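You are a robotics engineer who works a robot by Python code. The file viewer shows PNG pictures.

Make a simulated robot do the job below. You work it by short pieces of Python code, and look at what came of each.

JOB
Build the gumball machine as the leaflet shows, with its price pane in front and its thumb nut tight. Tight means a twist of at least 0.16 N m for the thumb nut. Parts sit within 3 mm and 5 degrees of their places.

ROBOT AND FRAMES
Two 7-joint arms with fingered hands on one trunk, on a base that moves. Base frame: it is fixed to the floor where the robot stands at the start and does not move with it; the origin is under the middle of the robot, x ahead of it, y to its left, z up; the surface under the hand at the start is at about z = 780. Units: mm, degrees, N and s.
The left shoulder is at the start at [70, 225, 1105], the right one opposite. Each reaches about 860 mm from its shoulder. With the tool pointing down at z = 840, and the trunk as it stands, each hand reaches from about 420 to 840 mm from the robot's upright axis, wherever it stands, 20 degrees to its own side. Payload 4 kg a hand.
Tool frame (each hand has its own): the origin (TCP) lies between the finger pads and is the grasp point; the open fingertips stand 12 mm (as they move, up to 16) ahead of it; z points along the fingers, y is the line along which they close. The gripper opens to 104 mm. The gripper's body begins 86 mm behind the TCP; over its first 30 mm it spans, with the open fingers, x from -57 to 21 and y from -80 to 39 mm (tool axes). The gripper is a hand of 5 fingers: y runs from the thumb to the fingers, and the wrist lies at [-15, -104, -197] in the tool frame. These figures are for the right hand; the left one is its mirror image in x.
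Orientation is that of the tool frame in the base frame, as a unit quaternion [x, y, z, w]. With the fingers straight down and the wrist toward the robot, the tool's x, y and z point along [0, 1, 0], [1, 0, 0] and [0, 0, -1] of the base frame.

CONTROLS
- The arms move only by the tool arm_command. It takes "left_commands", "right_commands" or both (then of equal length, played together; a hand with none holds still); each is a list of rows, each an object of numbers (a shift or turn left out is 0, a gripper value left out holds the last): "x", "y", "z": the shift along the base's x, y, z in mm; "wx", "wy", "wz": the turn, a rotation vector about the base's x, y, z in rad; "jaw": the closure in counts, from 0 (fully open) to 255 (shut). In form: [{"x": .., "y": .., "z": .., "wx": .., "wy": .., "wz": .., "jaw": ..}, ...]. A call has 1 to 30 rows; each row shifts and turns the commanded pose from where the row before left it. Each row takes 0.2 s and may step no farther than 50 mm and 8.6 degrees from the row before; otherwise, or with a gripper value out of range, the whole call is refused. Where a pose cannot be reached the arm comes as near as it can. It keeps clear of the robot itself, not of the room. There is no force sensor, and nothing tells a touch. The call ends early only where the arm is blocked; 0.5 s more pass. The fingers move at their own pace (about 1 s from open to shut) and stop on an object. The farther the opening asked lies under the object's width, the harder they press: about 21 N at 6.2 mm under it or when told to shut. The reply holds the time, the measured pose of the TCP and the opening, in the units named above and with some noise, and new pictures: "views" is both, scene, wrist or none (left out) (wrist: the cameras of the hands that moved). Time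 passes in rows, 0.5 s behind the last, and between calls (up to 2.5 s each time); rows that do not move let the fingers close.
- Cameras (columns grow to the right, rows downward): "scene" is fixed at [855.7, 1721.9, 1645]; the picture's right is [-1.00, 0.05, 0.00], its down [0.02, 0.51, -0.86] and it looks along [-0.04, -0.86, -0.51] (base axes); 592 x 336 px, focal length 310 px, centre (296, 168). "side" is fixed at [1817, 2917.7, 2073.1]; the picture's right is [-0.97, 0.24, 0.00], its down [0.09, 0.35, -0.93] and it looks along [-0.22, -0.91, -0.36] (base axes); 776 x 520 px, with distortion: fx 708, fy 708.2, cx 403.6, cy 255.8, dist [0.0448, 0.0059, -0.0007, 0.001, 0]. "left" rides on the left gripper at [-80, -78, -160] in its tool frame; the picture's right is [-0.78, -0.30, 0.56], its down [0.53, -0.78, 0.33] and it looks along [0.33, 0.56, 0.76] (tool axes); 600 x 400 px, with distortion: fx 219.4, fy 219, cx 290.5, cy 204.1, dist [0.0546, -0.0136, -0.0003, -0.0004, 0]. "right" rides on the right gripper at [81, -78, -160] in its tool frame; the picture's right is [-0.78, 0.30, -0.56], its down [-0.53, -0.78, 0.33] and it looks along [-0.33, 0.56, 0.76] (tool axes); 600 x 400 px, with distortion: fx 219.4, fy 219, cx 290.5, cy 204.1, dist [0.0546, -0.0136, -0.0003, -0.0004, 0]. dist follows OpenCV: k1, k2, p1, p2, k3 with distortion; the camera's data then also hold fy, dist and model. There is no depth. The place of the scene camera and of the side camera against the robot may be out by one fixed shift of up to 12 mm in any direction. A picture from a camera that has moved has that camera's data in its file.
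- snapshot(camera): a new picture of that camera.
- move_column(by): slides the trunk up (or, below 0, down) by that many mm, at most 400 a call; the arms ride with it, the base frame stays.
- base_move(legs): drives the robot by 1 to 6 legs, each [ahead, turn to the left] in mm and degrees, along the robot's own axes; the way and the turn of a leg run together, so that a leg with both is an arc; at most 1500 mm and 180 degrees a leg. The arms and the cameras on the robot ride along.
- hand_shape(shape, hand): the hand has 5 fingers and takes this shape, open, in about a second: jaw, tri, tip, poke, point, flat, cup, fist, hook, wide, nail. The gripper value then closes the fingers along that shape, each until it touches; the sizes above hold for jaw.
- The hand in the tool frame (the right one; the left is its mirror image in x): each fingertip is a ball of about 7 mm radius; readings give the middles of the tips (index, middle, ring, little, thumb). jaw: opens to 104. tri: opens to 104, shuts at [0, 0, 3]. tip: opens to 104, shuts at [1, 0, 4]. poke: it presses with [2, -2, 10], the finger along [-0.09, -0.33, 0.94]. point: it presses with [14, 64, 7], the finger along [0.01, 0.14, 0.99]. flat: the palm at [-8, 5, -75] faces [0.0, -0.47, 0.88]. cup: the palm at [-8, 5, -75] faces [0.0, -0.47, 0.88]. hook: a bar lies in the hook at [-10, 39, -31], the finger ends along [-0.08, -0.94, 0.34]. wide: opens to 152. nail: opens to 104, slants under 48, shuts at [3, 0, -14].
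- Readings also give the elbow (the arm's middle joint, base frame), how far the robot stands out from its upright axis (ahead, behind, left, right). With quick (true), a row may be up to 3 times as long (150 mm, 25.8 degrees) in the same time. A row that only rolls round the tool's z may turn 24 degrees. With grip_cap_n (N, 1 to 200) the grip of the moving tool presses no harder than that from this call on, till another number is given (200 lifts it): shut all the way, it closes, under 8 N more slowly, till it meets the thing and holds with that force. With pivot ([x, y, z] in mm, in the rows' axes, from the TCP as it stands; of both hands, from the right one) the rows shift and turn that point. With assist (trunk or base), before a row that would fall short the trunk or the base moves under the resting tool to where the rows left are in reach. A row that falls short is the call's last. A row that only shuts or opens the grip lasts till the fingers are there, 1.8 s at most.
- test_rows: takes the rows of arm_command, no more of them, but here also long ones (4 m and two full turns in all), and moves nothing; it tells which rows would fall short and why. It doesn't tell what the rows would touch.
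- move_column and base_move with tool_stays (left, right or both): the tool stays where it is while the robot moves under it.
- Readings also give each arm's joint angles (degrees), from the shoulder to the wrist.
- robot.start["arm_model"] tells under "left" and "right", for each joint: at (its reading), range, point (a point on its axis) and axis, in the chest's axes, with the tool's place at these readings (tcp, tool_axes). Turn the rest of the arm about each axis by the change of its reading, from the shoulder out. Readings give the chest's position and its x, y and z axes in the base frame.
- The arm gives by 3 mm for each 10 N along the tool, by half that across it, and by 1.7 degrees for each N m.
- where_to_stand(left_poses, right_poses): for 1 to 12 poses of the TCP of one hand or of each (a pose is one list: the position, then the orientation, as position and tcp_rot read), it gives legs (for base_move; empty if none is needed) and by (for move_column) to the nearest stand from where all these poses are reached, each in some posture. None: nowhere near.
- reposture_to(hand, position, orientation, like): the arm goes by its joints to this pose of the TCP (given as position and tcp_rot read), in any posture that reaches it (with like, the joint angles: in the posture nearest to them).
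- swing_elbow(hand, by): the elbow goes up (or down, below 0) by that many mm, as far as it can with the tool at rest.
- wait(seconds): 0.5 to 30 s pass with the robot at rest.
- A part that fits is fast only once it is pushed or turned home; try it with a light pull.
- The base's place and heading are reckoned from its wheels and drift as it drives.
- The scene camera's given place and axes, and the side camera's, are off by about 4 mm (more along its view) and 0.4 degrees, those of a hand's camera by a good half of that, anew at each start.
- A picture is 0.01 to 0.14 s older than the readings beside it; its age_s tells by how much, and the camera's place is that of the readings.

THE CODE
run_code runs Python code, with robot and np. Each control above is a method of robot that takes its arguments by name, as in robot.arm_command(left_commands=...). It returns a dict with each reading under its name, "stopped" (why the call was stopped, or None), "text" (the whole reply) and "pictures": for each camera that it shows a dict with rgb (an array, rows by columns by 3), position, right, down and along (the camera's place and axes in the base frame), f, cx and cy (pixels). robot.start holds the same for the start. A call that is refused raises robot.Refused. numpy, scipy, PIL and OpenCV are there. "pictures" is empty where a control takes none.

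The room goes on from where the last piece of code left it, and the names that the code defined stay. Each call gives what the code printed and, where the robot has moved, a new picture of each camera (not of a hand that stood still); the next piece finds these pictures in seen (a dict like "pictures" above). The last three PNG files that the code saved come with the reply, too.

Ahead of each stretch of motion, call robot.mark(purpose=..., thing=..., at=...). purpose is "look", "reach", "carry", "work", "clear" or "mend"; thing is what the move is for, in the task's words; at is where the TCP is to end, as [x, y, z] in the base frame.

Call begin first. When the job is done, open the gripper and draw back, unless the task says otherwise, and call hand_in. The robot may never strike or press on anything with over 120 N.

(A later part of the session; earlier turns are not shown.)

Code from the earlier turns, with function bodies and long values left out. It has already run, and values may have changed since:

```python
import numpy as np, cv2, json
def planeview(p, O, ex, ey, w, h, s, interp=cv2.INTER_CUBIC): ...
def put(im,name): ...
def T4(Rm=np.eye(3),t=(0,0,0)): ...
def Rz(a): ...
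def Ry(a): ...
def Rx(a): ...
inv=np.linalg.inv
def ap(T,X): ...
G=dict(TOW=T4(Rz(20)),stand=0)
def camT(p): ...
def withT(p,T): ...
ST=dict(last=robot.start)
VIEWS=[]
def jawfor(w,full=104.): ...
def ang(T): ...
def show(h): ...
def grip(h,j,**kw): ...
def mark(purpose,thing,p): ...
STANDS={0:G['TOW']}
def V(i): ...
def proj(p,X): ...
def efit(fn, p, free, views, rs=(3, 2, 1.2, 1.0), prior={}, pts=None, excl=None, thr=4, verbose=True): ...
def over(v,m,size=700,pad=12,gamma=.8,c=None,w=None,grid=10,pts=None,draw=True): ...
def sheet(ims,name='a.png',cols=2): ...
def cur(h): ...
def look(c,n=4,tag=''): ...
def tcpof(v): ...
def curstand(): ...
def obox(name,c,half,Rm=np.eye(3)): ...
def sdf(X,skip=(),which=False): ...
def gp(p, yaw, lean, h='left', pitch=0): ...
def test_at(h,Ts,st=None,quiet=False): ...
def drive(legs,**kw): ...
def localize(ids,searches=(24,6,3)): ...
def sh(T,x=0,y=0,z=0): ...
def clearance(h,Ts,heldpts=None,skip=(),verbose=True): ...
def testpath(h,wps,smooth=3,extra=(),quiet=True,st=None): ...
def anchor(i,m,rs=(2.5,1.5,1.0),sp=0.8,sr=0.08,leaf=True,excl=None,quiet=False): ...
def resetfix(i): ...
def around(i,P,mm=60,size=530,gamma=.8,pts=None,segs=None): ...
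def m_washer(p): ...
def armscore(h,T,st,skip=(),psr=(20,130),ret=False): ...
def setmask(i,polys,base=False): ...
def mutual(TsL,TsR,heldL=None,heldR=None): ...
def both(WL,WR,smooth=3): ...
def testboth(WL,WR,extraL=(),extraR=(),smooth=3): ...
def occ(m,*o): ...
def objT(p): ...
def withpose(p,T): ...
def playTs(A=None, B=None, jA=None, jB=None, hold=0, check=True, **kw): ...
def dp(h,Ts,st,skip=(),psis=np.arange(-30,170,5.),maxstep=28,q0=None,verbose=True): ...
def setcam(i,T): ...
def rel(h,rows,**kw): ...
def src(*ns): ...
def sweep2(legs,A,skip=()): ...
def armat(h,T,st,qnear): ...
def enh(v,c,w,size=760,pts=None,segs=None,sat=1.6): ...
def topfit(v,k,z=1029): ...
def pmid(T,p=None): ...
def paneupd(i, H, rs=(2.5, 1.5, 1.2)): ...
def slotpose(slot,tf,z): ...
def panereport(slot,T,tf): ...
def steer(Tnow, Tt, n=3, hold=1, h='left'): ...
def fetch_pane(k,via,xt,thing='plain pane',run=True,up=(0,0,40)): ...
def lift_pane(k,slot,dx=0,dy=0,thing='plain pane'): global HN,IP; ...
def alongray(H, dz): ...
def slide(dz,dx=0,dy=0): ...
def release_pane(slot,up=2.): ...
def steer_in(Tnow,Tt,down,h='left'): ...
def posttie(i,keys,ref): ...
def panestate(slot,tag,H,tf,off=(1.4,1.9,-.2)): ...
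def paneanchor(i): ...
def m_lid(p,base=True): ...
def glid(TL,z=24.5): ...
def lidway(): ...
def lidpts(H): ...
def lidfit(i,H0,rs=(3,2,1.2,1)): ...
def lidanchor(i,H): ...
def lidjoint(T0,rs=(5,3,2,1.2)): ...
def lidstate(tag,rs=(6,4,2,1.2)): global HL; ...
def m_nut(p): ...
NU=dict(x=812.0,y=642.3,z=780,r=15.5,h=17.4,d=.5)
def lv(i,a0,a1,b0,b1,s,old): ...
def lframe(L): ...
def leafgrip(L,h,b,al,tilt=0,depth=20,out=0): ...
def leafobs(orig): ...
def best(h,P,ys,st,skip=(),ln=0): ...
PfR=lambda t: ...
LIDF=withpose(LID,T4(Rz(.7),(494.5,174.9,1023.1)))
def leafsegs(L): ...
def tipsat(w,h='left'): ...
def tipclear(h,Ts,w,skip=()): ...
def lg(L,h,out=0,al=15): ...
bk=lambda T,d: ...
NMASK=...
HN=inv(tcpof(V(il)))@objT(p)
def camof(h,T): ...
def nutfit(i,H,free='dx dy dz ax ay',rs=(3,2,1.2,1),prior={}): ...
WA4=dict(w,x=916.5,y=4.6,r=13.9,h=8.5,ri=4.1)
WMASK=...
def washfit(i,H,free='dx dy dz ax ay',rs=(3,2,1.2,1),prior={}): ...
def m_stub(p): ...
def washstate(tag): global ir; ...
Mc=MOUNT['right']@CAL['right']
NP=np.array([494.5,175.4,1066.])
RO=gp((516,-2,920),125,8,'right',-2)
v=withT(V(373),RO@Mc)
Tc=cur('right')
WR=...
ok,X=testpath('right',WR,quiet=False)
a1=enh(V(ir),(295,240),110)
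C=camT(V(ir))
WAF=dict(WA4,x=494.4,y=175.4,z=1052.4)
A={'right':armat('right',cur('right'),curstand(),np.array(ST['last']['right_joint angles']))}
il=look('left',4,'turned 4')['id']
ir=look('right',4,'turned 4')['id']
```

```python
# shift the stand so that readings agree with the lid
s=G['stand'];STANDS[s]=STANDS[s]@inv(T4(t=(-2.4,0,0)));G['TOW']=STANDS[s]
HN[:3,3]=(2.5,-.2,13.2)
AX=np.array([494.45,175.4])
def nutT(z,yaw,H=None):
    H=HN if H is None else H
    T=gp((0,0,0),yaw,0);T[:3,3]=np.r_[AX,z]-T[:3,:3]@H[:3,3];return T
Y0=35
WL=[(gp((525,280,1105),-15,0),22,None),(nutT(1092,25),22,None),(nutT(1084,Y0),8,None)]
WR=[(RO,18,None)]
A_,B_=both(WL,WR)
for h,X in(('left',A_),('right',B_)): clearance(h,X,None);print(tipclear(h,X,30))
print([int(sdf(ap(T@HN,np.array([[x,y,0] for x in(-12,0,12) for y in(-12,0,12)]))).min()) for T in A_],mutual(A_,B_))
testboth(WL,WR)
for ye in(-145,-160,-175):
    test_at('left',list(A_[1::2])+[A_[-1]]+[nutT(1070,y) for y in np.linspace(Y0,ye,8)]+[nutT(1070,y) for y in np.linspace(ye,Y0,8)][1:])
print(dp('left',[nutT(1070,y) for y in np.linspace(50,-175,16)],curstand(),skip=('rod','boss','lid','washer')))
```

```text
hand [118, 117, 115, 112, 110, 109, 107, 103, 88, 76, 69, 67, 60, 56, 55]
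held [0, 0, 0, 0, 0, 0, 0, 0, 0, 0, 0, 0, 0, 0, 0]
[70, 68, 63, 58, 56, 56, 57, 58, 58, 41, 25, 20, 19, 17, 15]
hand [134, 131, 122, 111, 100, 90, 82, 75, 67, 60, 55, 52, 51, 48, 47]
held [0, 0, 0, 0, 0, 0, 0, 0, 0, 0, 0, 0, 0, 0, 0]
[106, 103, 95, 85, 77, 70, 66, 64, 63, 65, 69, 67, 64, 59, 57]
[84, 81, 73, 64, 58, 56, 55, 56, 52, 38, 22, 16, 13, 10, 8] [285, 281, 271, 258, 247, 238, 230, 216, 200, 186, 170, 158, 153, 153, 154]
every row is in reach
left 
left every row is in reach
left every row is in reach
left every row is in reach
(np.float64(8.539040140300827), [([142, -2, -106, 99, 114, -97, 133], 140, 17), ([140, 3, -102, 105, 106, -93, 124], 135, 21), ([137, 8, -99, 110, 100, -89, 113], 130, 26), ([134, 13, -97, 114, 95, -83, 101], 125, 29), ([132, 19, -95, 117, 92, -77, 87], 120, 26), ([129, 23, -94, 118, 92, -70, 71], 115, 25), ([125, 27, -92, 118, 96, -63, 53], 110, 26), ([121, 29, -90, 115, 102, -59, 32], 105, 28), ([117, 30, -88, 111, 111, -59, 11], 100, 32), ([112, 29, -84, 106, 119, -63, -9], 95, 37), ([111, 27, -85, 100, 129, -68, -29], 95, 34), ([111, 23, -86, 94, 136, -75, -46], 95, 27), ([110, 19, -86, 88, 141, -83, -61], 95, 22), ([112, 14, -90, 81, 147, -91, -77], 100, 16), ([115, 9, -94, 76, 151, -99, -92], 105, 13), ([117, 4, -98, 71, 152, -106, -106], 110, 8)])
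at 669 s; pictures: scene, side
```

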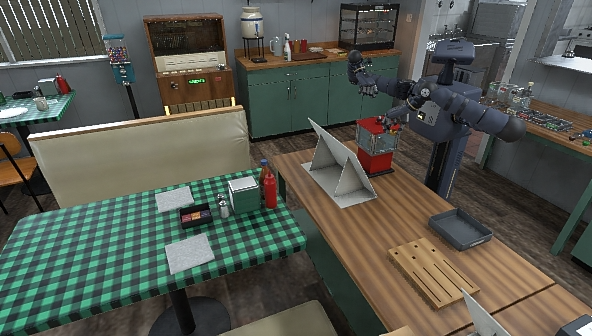

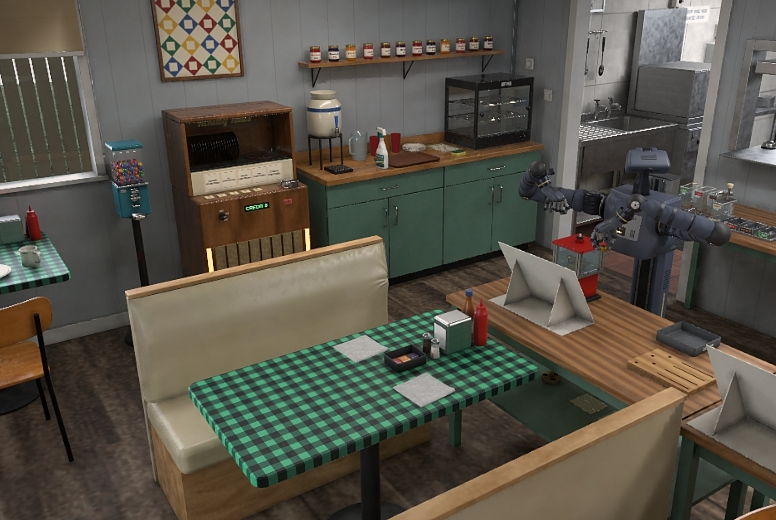

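```python
mark('carry','thumb nut',nutT(1084,Y0))
playTs(list(A_[1:]),list(B_[1:]),hold=1)
il=look('left',6,'nut over rod')['id'];ir=look('right',6,'nut over rod obs')['id'];setmask(il,[NMASK]);setmask(ir,[WMASK]);print(ST['last']['left_fingertips'])
sheet([over(V(il),m_lid(LIDF),size=760),over(V(ir),m_lid(LIDF),size=760),enh(V(il),(300,248),110),around(ir,(494.5,175.4,1075),32,size=760)],cols=2)
```

```text
left W [ 496.7  172.8 1097.5] ypr [35.3  0.1  0.2] w 21.8 q [134.6, 4.4, -95.8, 103.1, 102.9, -100.9, 123.4] elbow [ 380.   434.2 1333.5]
   err [ 0.6 -0.7  0.3] [0.2 0.  0.3]
right W [516.7  -0.7 920. ] ypr [124.9  -2.    7.9] w 43.4 q [73.9, 53.3, -66.4, 102.3, 118.7, -97.5, -65.9] elbow [ 396.2 -278.  1051.4]
   err [ 0.7  1.3 -0. ] [ 0.1 -0.1 -0.1]
view 378 left nut over rod
view 379 right nut over rod obs
[[-9.2, 16.2, 3.8], [9.1, 18.1, 4.1], [25.2, -4.6, -64.9], [36.7, -5.8, -69.4], [1.1, -21.3, 2.8]]
at 673 s; pictures: scene, right, left, side, a.png
```

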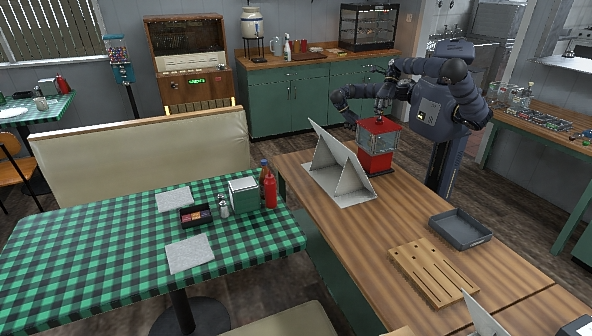

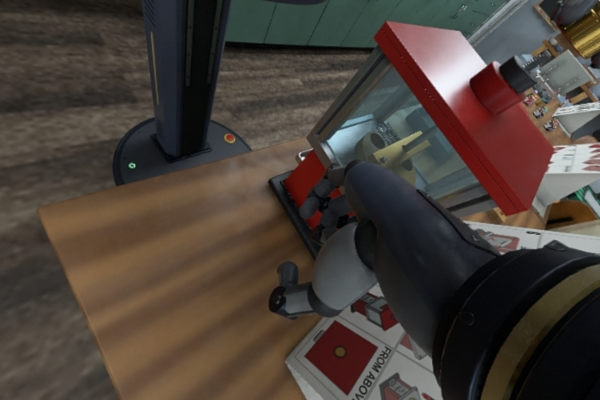

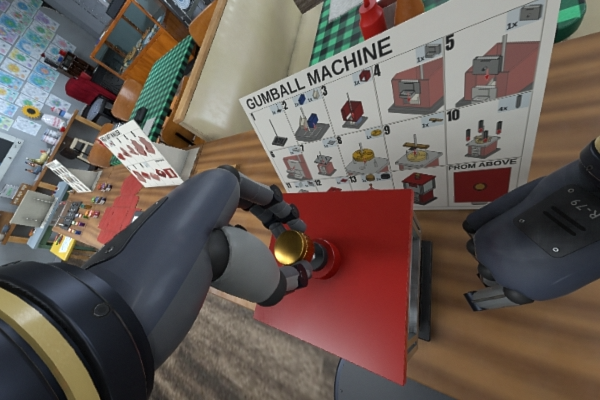

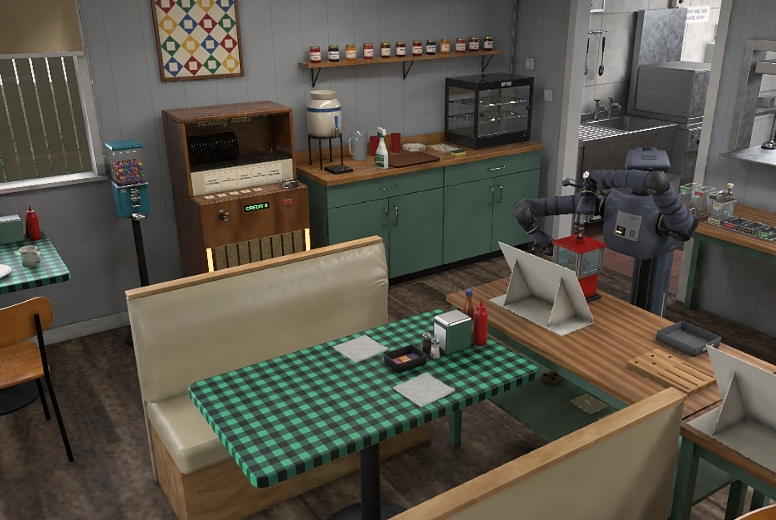

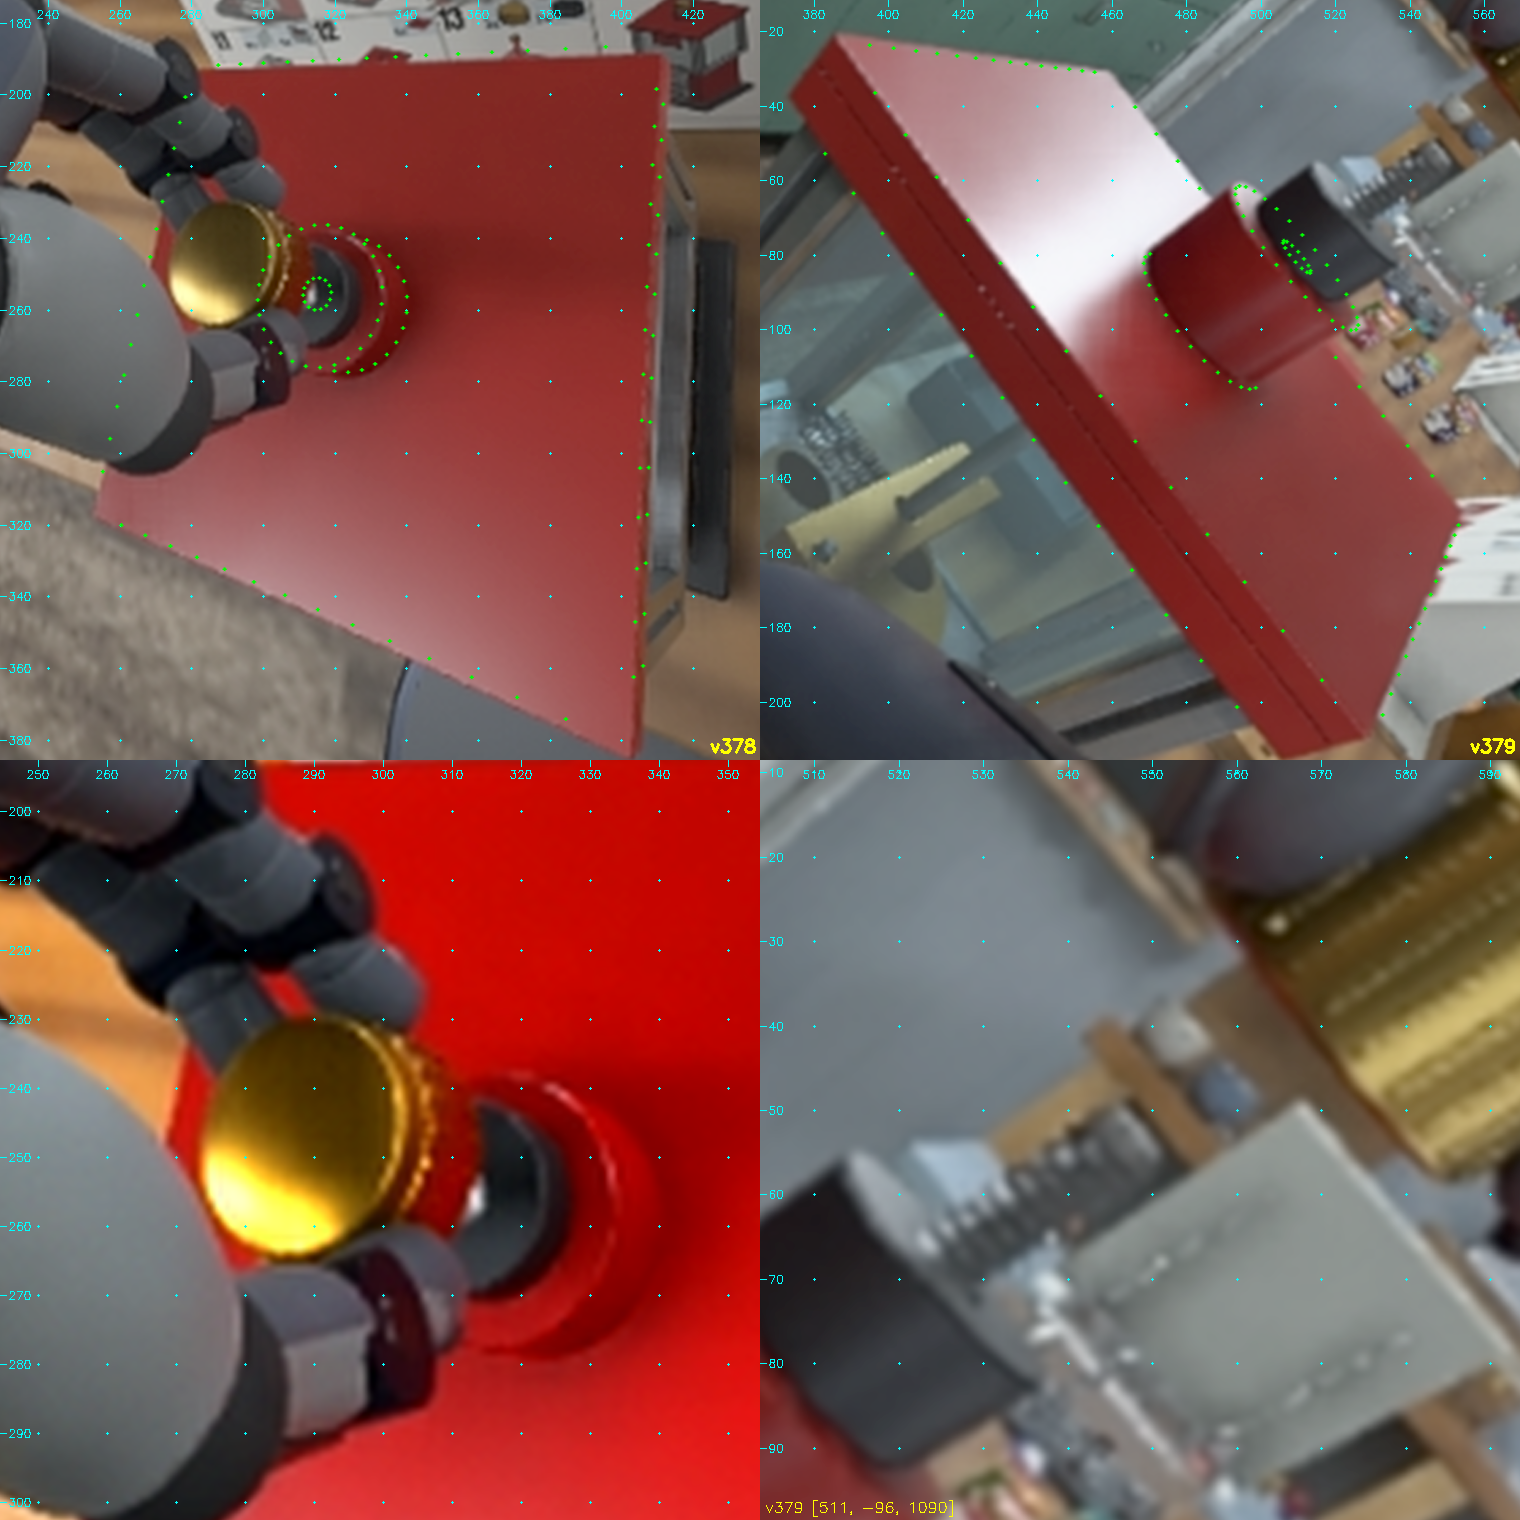

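```python
NM2=[(272,226),(316,226),(316,268),(272,268)]
def lidanch(i,masks,sp=2.5,sr=.2):
    setmask(i,masks);anchor(i,[m_lid(LIDF)],rs=(4,2.5,1.5,1),sp=sp,sr=sr,leaf=False,excl=['hole','bossfoot']+(['bosstop'] if VIEWS[i]['cam']=='right' else []))
lidanch(378,[NMASK,NM2]);lidanch(379,[WMASK]);IOB2=379
def side(i,z0=1044,z1=1098,w=30,s=13,segs=None,gam=.8):
    v=V(i);d=np.r_[AX-v['position'][:2],0];d/=np.linalg.norm(d);e=np.cross(d,[0,0,1])
    im=planeview(v,np.r_[AX,z1]-e*w,e,(0,0,-1),2*w,z1-z0,s);im=(255*(im/255.)**gam).astype(np.uint8)
    for z in range(z0+(-z0)%2,z1,2):
        y=int(round((z1-z)*s));cv2.line(im,(0,y),(8 if z%10 else 20,y),(0,255,255),1)
        if z%10==0: cv2.putText(im,str(z),(22,y+4),0,.45,(0,255,255),1)
    for x in range(-25,26,5):
        u=int((x+w)*s);cv2.line(im,(u,0),(u,10),(0,255,255),1);cv2.putText(im,str(x),(u-8,24),0,.4,(0,255,255),1)
    for P in segs or []:
        o=v['position'];P=np.array(P,float);t=((np.r_[AX,0]-o)@d)/((P-o)@d);Q=o+(P-o)*t[:,None];uv=np.c_[((Q-np.r_[AX,0])@e+w)*s,(z1-Q[:,2])*s]
        for a in uv: cv2.circle(im,tuple(int(round(k*16)) for k in a),20,(0,255,0),-1,cv2.LINE_AA,4)
    cv2.putText(im,'v%d'%i,(im.shape[1]-55,im.shape[0]-8),0,.6,(255,255,0),2);return im
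def ring(T,r,z,n=36): a=np.linspace(0,2*np.pi,n,endpoint=False);return ap(T,np.c_[r*np.cos(a),r*np.sin(a),np.full(n,z)])
H_=nutfit(378,HN,'dx dy ax ay',prior=dict(ax=(0,1.5),ay=(0,1.5)));Tn=tcpof(V(378))@H_;print('true-read',tcpof(V(378))[:3,3]-cur('left')[:3,3])
Ax=T4(t=(*AX,0))
sheet([side(379,segs=[ring(Tn,15.5,0),ring(Ax,13.85,1061.6),ring(Ax,3.6,1074.3,12)]),side(379)])
```

```text
anchor 378 n [65] 0 shift W [1.84, -0.22, 0.63] rot [-0.07, -0.24, -0.21] med 0.19
anchor 379 n [61] 0 shift W [2.21, 0.33, -0.42] rot [0.12, -0.08, -0.23] med 0.1
dx=0.06(0.28) dy=0.09(0.26) ax=0.74(0.72) ay=1.07(0.99)
   n/medres: [(378, 32, 0.2)]
nut [ 496.6  175.2 1085.3] axis [0.021, -0.02, 1.0] in tool [ 2.5 -0.1 13.2] tilt [-1.4  0.5]
true-read [1.5 0.3 1. ]
at 673 s; pictures: a.png
```

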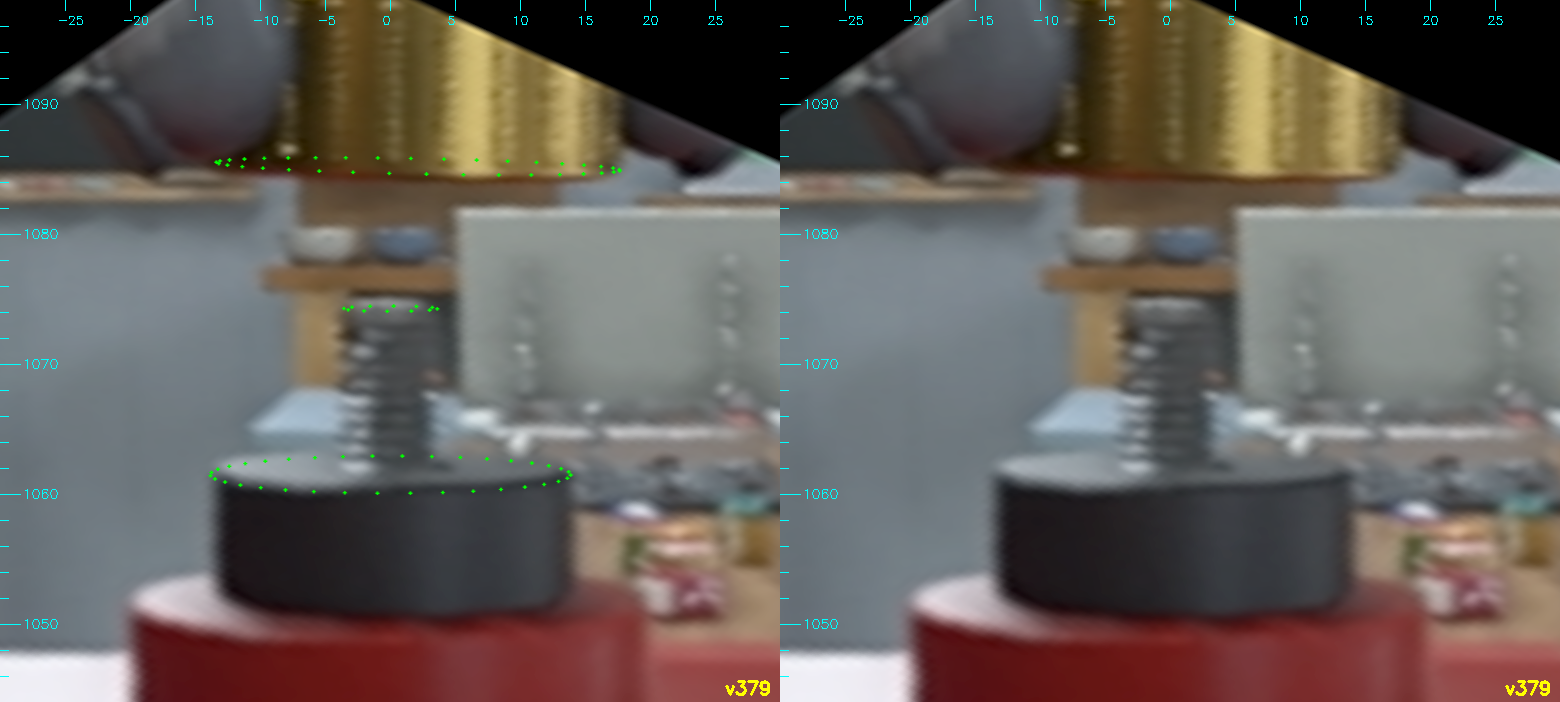

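```python
Tv=T4(t=Tn[:3,3])
put(np.vstack([side(379,1076,1096,25,30,gam=.6),side(379,1076,1096,25,30,segs=[ring(Tv,15.5,0)],gam=.6)]),'a.png')
print(ang(tcpof(V(378))),ang(cur('left')))
for i in(357,358,359,360,368,376,378):
    setmask(i,[NMASK]);Tt=tcpof(V(i));q=efit(m_nut,withpose(NU,Tt@HN),'dx dy ax ay',[V(i)],rs=(2,1.2,1),verbose=False);H=inv(Tt)@objT(q);print(i,H[:3,3],np.degrees(H[:2,2]))
```

```text
[35.5  0.2  0.3] [35.3  0.1  0.2]
357 [ 1.1 -1.4 13.2] [3.5 3.1]
358 [ 1.2 -1.  13.2] [2.6 1.5]
359 [ 2.5 -0.4 13.2] [-0.1 -1.2]
360 [ 2.4 -0.4 13.2] [-0.  -1.1]
368 [ 2.5 -0.2 13.2] [-0.4 -0.8]
376 [ 2.6 -0.  13.2] [-0.1 -1.3]
378 [ 2.6 -0.1 13.2] [-1.7  0.7]
at 673 s; pictures: a.png
```

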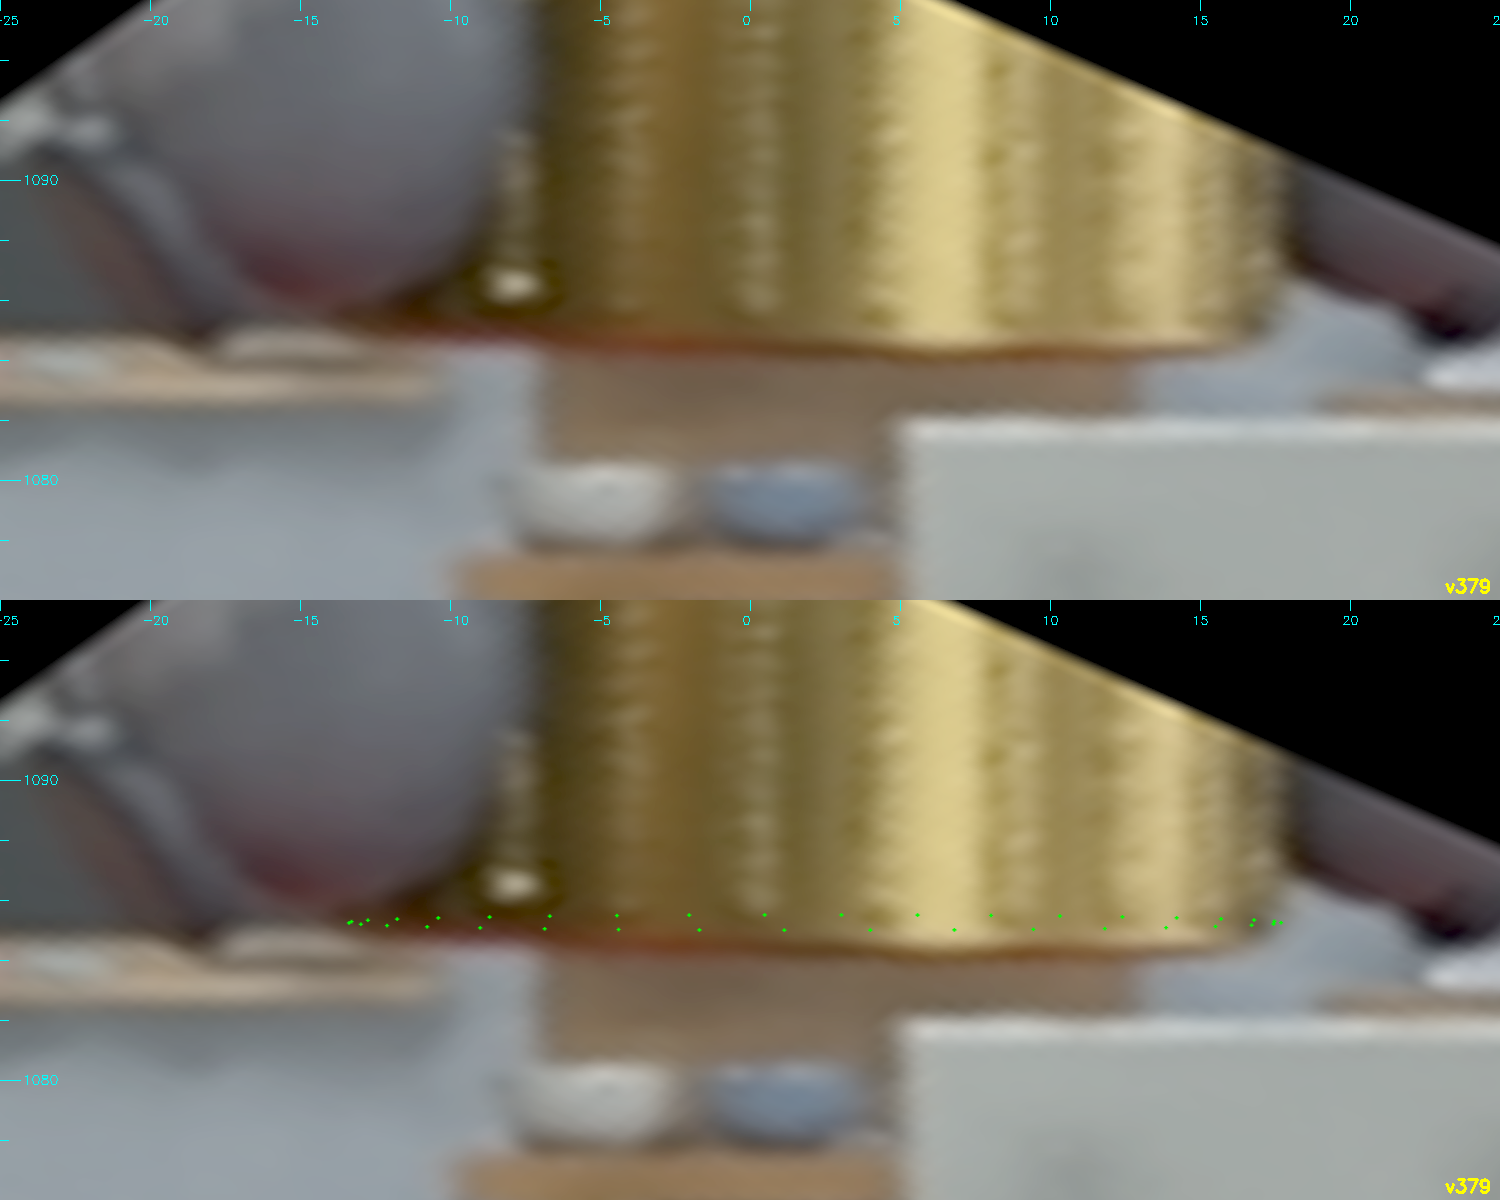

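```python
HN=H_.copy();HN[:3,3]=(2.85,.2,13.9)
Tn=T4(Ry(1.1)@Rx(.5),(496.7,175.7,1084.6));Tt=T4(t=(*AX,1081))
mark('carry','thumb nut',sh(Tt@inv(Tn)@cur('left'),z=-4))
steer_in(Tn,Tt,[2.5,1.5],'left')
def nutstate(tag,mask=None,show_=True):
    global il,ir,Tn
    il=look('left',6,tag)['id'];ir=look('right',6,tag+' obs')['id']
    lidanch(il,[NMASK,NM2]);lidanch(ir,[WMASK])
    setmask(il,[NMASK]);Tt=tcpof(V(il));q=efit(m_nut,withpose(NU,Tt@HN),'dx dy ax ay',[V(il)],rs=(2,1.2,1),prior=dict(ax=(0,1.5),ay=(0,1.5)),verbose=False);Tn=objT(q);H=inv(Tt)@Tn
    print('nut',Tn[:3,3],'axis',Tn[:3,2].round(3).tolist(),'in tool',H[:3,3],np.degrees(H[:2,2]),'true-read',Tt[:3,3]-cur('left')[:3,3],'tips',np.array(ST['last']['left_fingertips'])[[0,1,4]].tolist())
    if show_: sheet([side(ir,segs=[ring(Tn,15.5,0)]),over(V(il),m_nut(withpose(NU,Tn)),size=702,pad=25)])
nutstate('nut 2 over')
```

```text
left W [ 494.5  172.5 1088.8] ypr [35.1  0.6 -0.7] w 21.7 q [134.3, 4.4, -96.0, 105.1, 102.0, -99.9, 125.7] elbow [ 380.8  430.4 1334.8]
view 380 left nut 2 over
view 381 right nut 2 over obs
anchor 380 n [65] 0 shift W [6.32, 0.72, 1.92] rot [-1.14, -0.03, 0.19] med 0.18
anchor 381 n [59] 0 shift W [2.33, 0.21, -0.57] rot [0.15, -0.08, -0.22] med 0.09
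nut [ 494.9  174.5 1076.3] axis [0.068, 0.01, 0.998] in tool [ 2.6 -0.7 13.9] [-2.1  3.1] true-read [2.5 0.4 1.4] tips [[-9.2, 16.2, 3.8], [9.1, 18.1, 4.1], [0.2, -21.1, 2.5]]
at 674 s; pictures: scene, left, side, a.png
```

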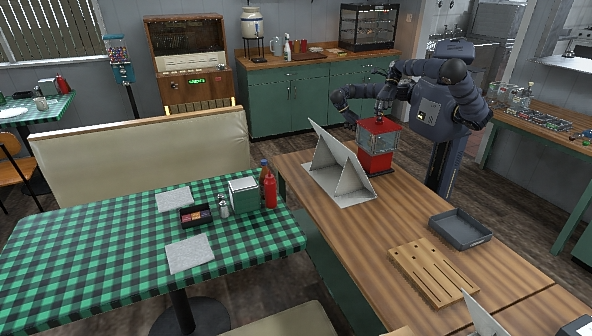

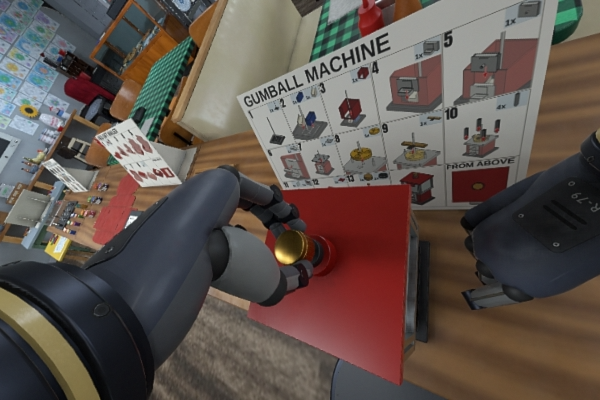

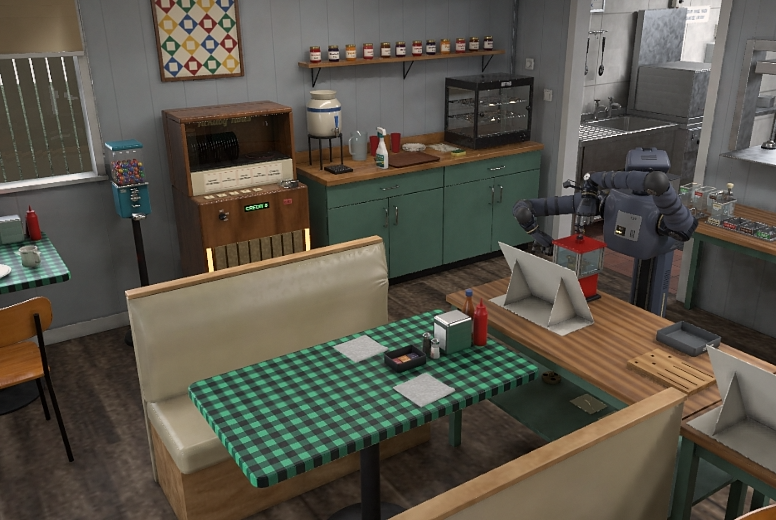

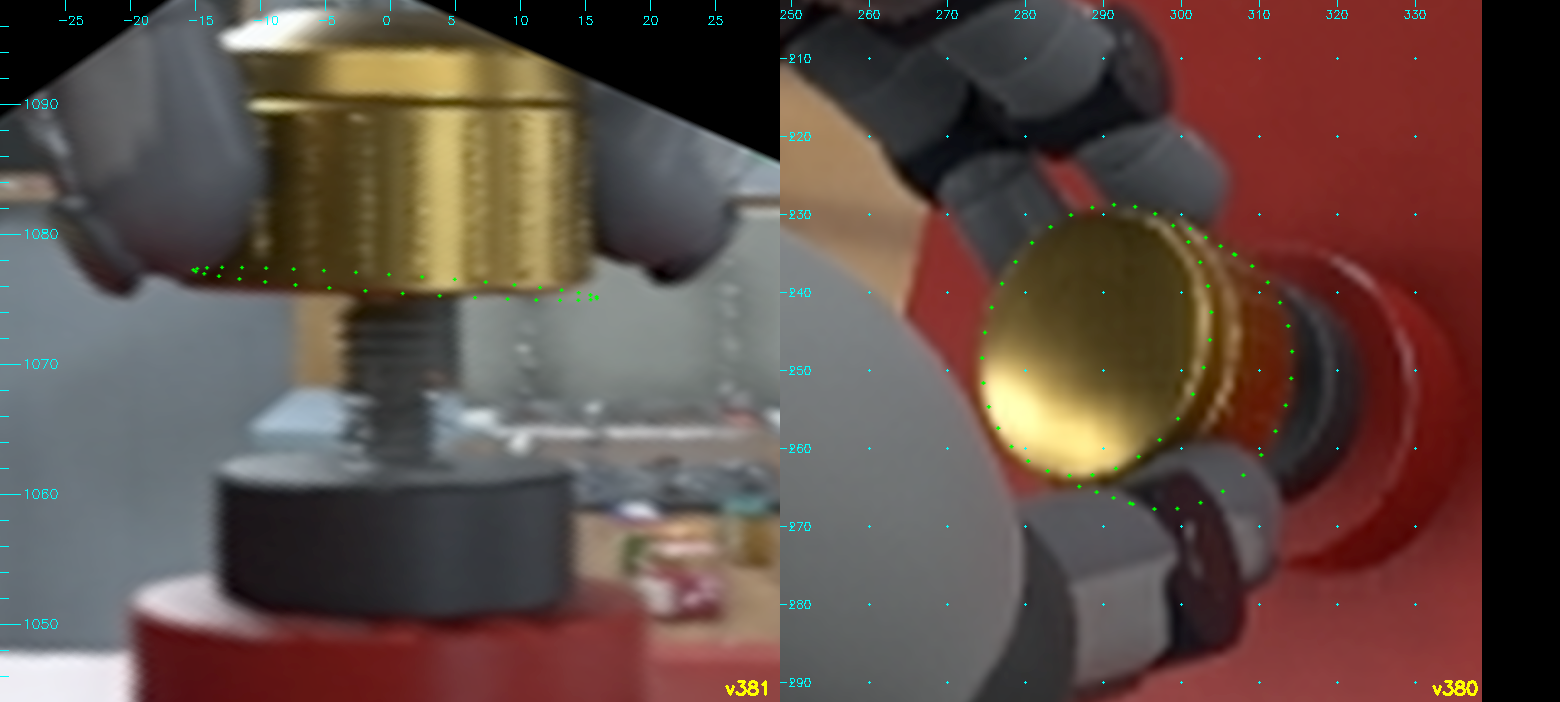

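```python
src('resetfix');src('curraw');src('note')
resetfix(380)
v=V(380);print(tcpof(v)[:3,3],ang(tcpof(v)))
a=over(V(380),m_lid(LIDF),size=760)
lidanch(380,[NMASK,NM2]);b=over(V(380),m_lid(LIDF),size=760);print(tcpof(V(380))[:3,3],ang(tcpof(V(380))))
sheet([a,b])
```

```text
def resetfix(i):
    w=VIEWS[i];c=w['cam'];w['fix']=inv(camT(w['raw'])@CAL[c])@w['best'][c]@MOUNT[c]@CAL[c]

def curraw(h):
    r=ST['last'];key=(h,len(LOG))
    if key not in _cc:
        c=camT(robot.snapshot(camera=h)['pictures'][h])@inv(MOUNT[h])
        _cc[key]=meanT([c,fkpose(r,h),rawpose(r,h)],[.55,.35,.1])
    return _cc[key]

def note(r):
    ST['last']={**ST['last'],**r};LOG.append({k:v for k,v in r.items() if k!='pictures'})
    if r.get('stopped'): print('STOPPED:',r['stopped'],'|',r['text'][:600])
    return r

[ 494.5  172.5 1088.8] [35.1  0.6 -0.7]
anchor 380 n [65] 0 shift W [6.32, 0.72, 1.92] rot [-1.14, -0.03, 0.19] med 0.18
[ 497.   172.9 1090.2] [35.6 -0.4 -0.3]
at 674 s; pictures: a.png
```

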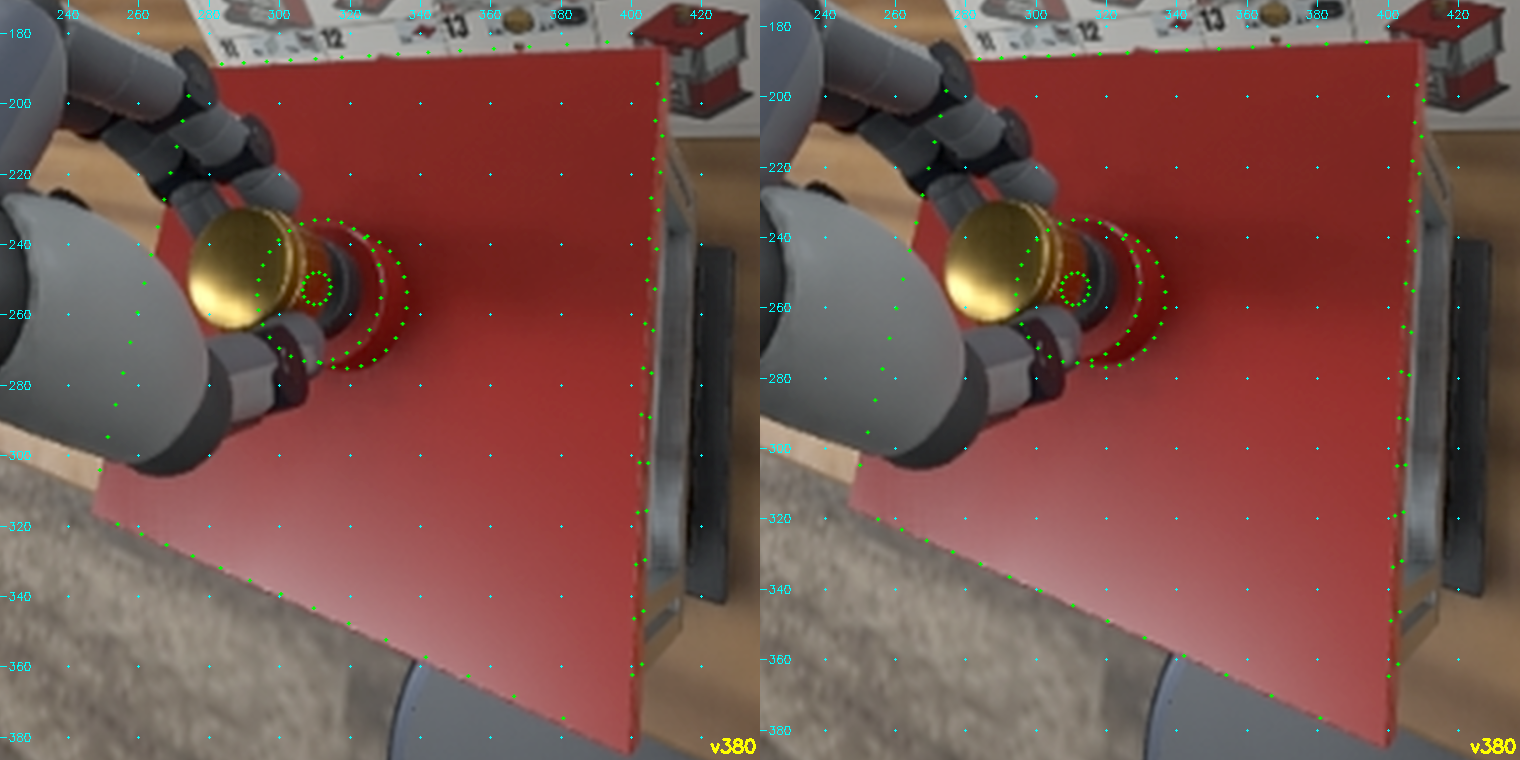

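```python
WAF=dict(WA4,x=494.65,y=175.4,z=1052.4,h=9.4,r=13.7)
def m_top():
    return [m_lid(LIDF),m_washer(WAF)]
def lanch(i,masks,quiet=False):
    resetfix(i);C=camT(V(i));D=T4(t=(*AX,1060))@T4(Rz(.3))@T4(t=(-AX[0],-AX[1],-1060));C=D@C;C[:3,3]+=(1.5,.3,.6);setcam(i,C)
    setmask(i,masks);ms=m_top();occ(ms[0],ms[1]);anchor(i,ms,rs=(3,2,1.5,1),sp=2.5,sr=.04,leaf=False,excl=['hole','bossfoot','bot','sil'],quiet=quiet)
for i in(378,380):
    lanch(i,[NMASK,NM2]);Tt=tcpof(V(i));print(Tt[:3,3],ang(Tt))
    setmask(i,[NMASK]);q=efit(m_nut,withpose(NU,Tt@HN),'dx dy',[V(i)],rs=(2,1.2,1));T=objT(q);print('nut',T[:3,3],T[:3,2].round(3).tolist())
    q=efit(m_nut,withpose(NU,Tt@HN),'dx dy',[V(i)],rs=(2,1.2,1),excl=['bot','sil']);T=objT(q);print('nut top only',T[:3,3])
sheet([over(V(380),m_washer(WAF),size=760,pad=25),over(V(380),m_nut(withpose(NU,T)),size=760,pad=25)])
```

```text
anchor 378 n [65, 11] 0 shift W [0.14, 0.1, 0.27] rot [-0.01, -0.01, 0.0] med 0.22
[ 498.3  173.2 1098.4] [35.6  0.1  0.2]
dx=-0.08(0.13) dy=0.03(0.12)
   n/medres: [(378, 32, 0.2)]
nut [ 496.7  175.8 1084.5] [0.022, -0.018, 1.0]
dx=-0.03(0.14) dy=0.09(0.15)
   n/medres: [(378, 19, 0.22)]
nut top only [ 496.8  175.8 1084.5]
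anchor 380 n [65, 7] 0 shift W [0.74, 0.18, 1.0] rot [-0.28, 0.0, 0.0] med 0.19
[ 495.9  172.8 1090.2] [35.6  0.3 -0.6]
dx=0.16(0.13) dy=-0.26(0.13)
   n/medres: [(380, 33, 0.23)]
nut [ 494.7  174.9 1076.2] [0.01, -0.008, 1.0]
dx=0.18(0.13) dy=-0.19(0.15)
   n/medres: [(380, 20, 0.17)]
nut top only [ 494.7  175.  1076.2]
at 674 s; pictures: a.png
```

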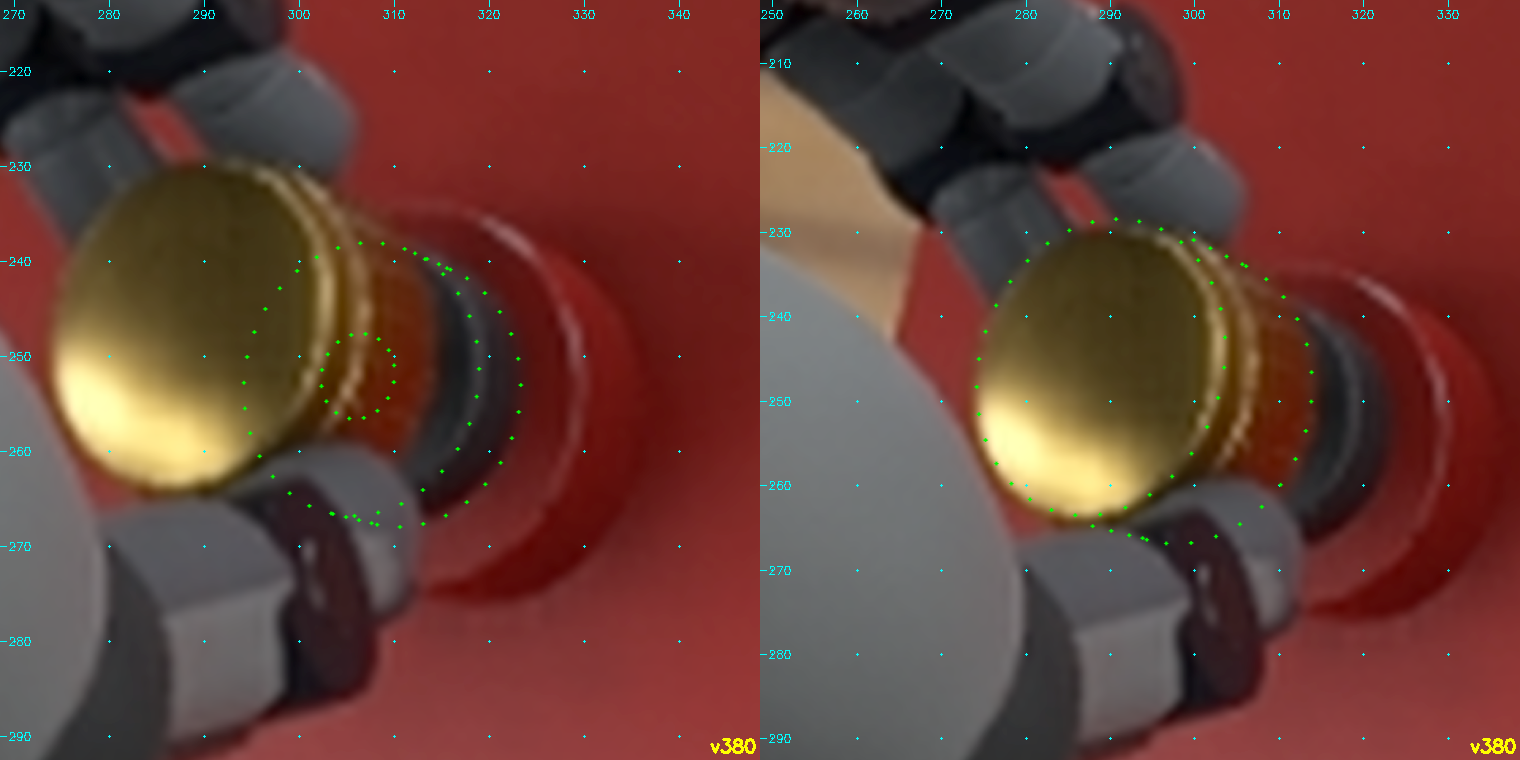

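```python
def nutstate(tag,show_=True):
    global il,ir,Tn,HNc
    il=look('left',6,tag)['id'];ir=look('right',6,tag+' obs')['id']
    lanch(il,[NMASK,NM2]);setcam(ir,camT(V(IOB2)));setmask(ir,[WMASK]);anchor(ir,[m_lid(LIDF)],rs=(3,2,1.2,1),sp=1.5,sr=.1,leaf=False,excl=['hole','bossfoot','bosstop'])
    setmask(il,[NMASK]);Tt=tcpof(V(il));q=efit(m_nut,withpose(NU,Tt@HN),'dx dy',[V(il)],rs=(3,2,1.2,1),verbose=False);Tn=objT(q);HNc=inv(Tt)@Tn
    print('nut',Tn[:3,3],'in tool',HNc[:3,3],'true-read',Tt[:3,3]-cur('left')[:3,3],'tips',np.array(ST['last']['left_fingertips'])[[0,1,4]].tolist(),ST['last']['left_gripper_width'])
    if show_: sheet([side(ir),over(V(il),m_nut(withpose(NU,Tn)),size=702,pad=25)])
mark('carry','thumb nut',sh(cur('left'),z=-4))
rel('left',[(0,.15,-1),(0,0,-1),(0,0,-1),(0,0,-1),(0,0,0)])
nutstate('nut 3 in')
```

```text
left W [ 494.7  173.3 1085. ] ypr [35.2  0.5 -0.6] w 21.6 q [134.0, 4.3, -96.3, 105.4, 101.8, -99.7, 126.1] elbow [ 384.1  431.7 1330.6]
view 382 left nut 3 in
view 383 right nut 3 in obs
anchor 382 n [64, 3] 0 shift W [-0.42, -0.53, 0.62] rot [-0.01, -0.01, -0.02] med 0.15
anchor 383 n [61] 0 shift W [0.18, 0.43, -0.04] rot [0.03, -0.02, -0.0] med 0.08
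nut [ 494.7  175.3 1072.3] in tool [ 2.6  0.3 13.9] true-read [ 1.1 -0.2  1.2] tips [[-9.2, 16.2, 3.8], [9.3, 18.7, 4.0], [0.2, -21.1, 2.5]] 21.6
at 676 s; pictures: scene, left, side, a.png
```

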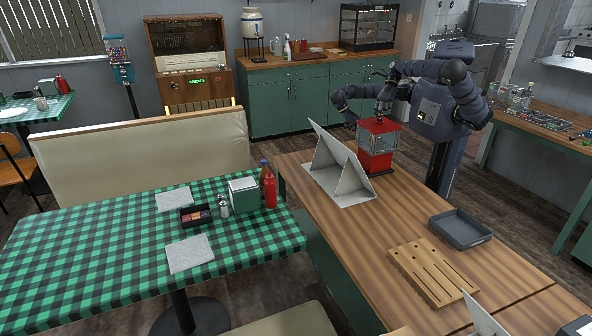

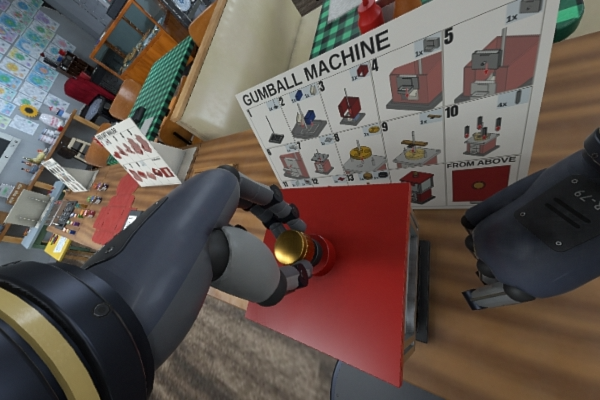

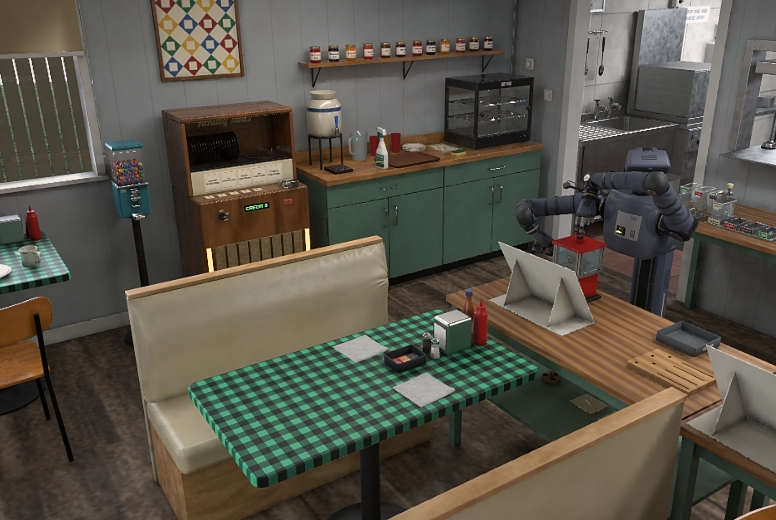

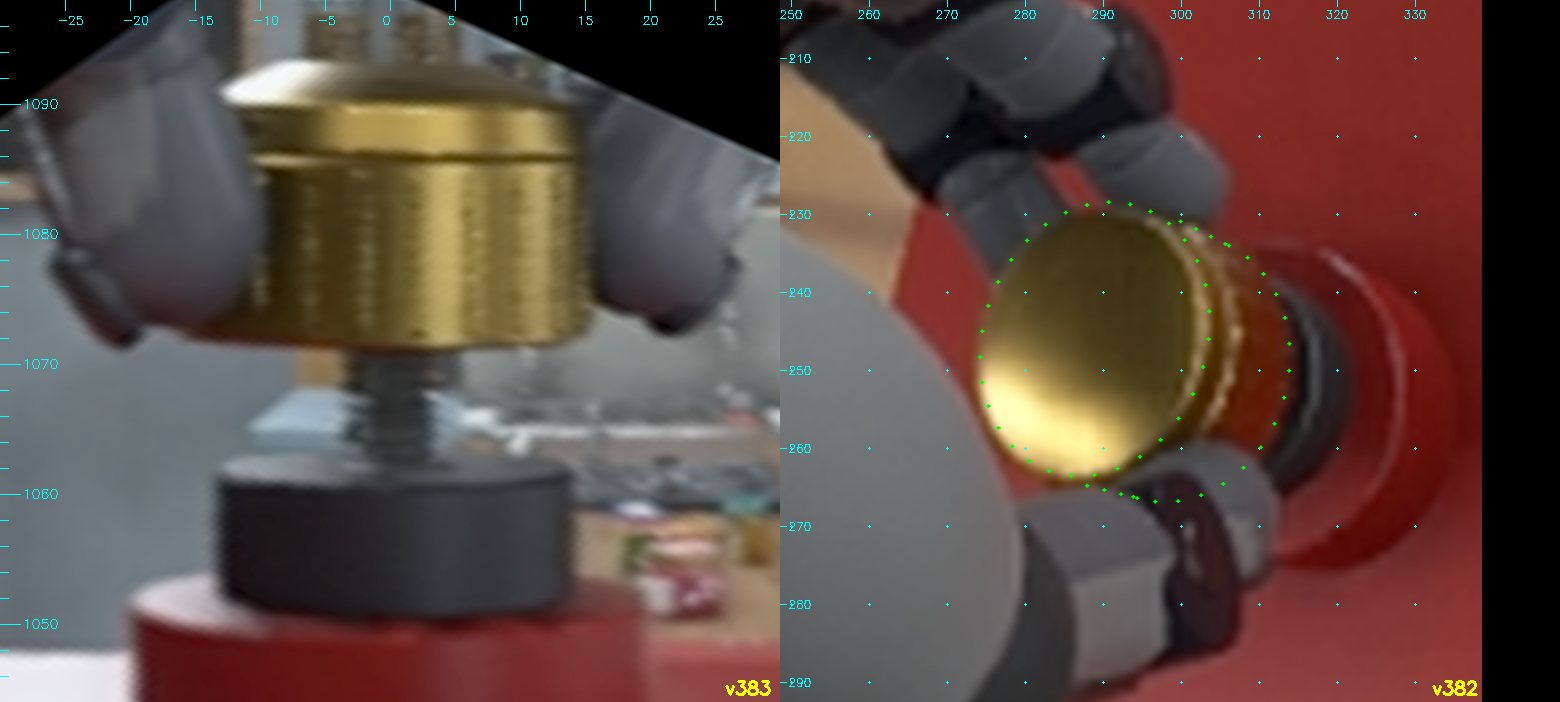

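```python
mark('carry','thumb nut',sh(cur('left'),z=-4))
rel('left',[(0,0,-1.3),(0,0,-1.3),(0,0,-1.2),(0,0,0)])
nutstate('nut 7 in')
```

```text
left W [ 495.   173.6 1081.9] ypr [35.1  0.6 -0.7] w 21.6 q [133.7, 4.3, -96.5, 105.8, 101.4, -99.4, 126.5] elbow [ 383.7  434.1 1332.3]
view 384 left nut 7 in
view 385 right nut 7 in obs
anchor 384 n [62, 0] 0 shift W [-0.27, -0.61, 0.32] rot [-0.01, -0.01, -0.01] med 0.15
anchor 385 n [62] 0 shift W [0.19, 0.4, -0.03] rot [0.03, -0.02, -0.01] med 0.08
nut [ 495.   175.7 1068.9] in tool [ 2.8  0.3 13.9] true-read [ 1.2 -0.3  0.9] tips [[-9.2, 16.2, 3.8], [9.3, 18.7, 4.0], [0.2, -21.1, 2.5]] 21.6
at 677 s; pictures: scene, left, side, a.png
```

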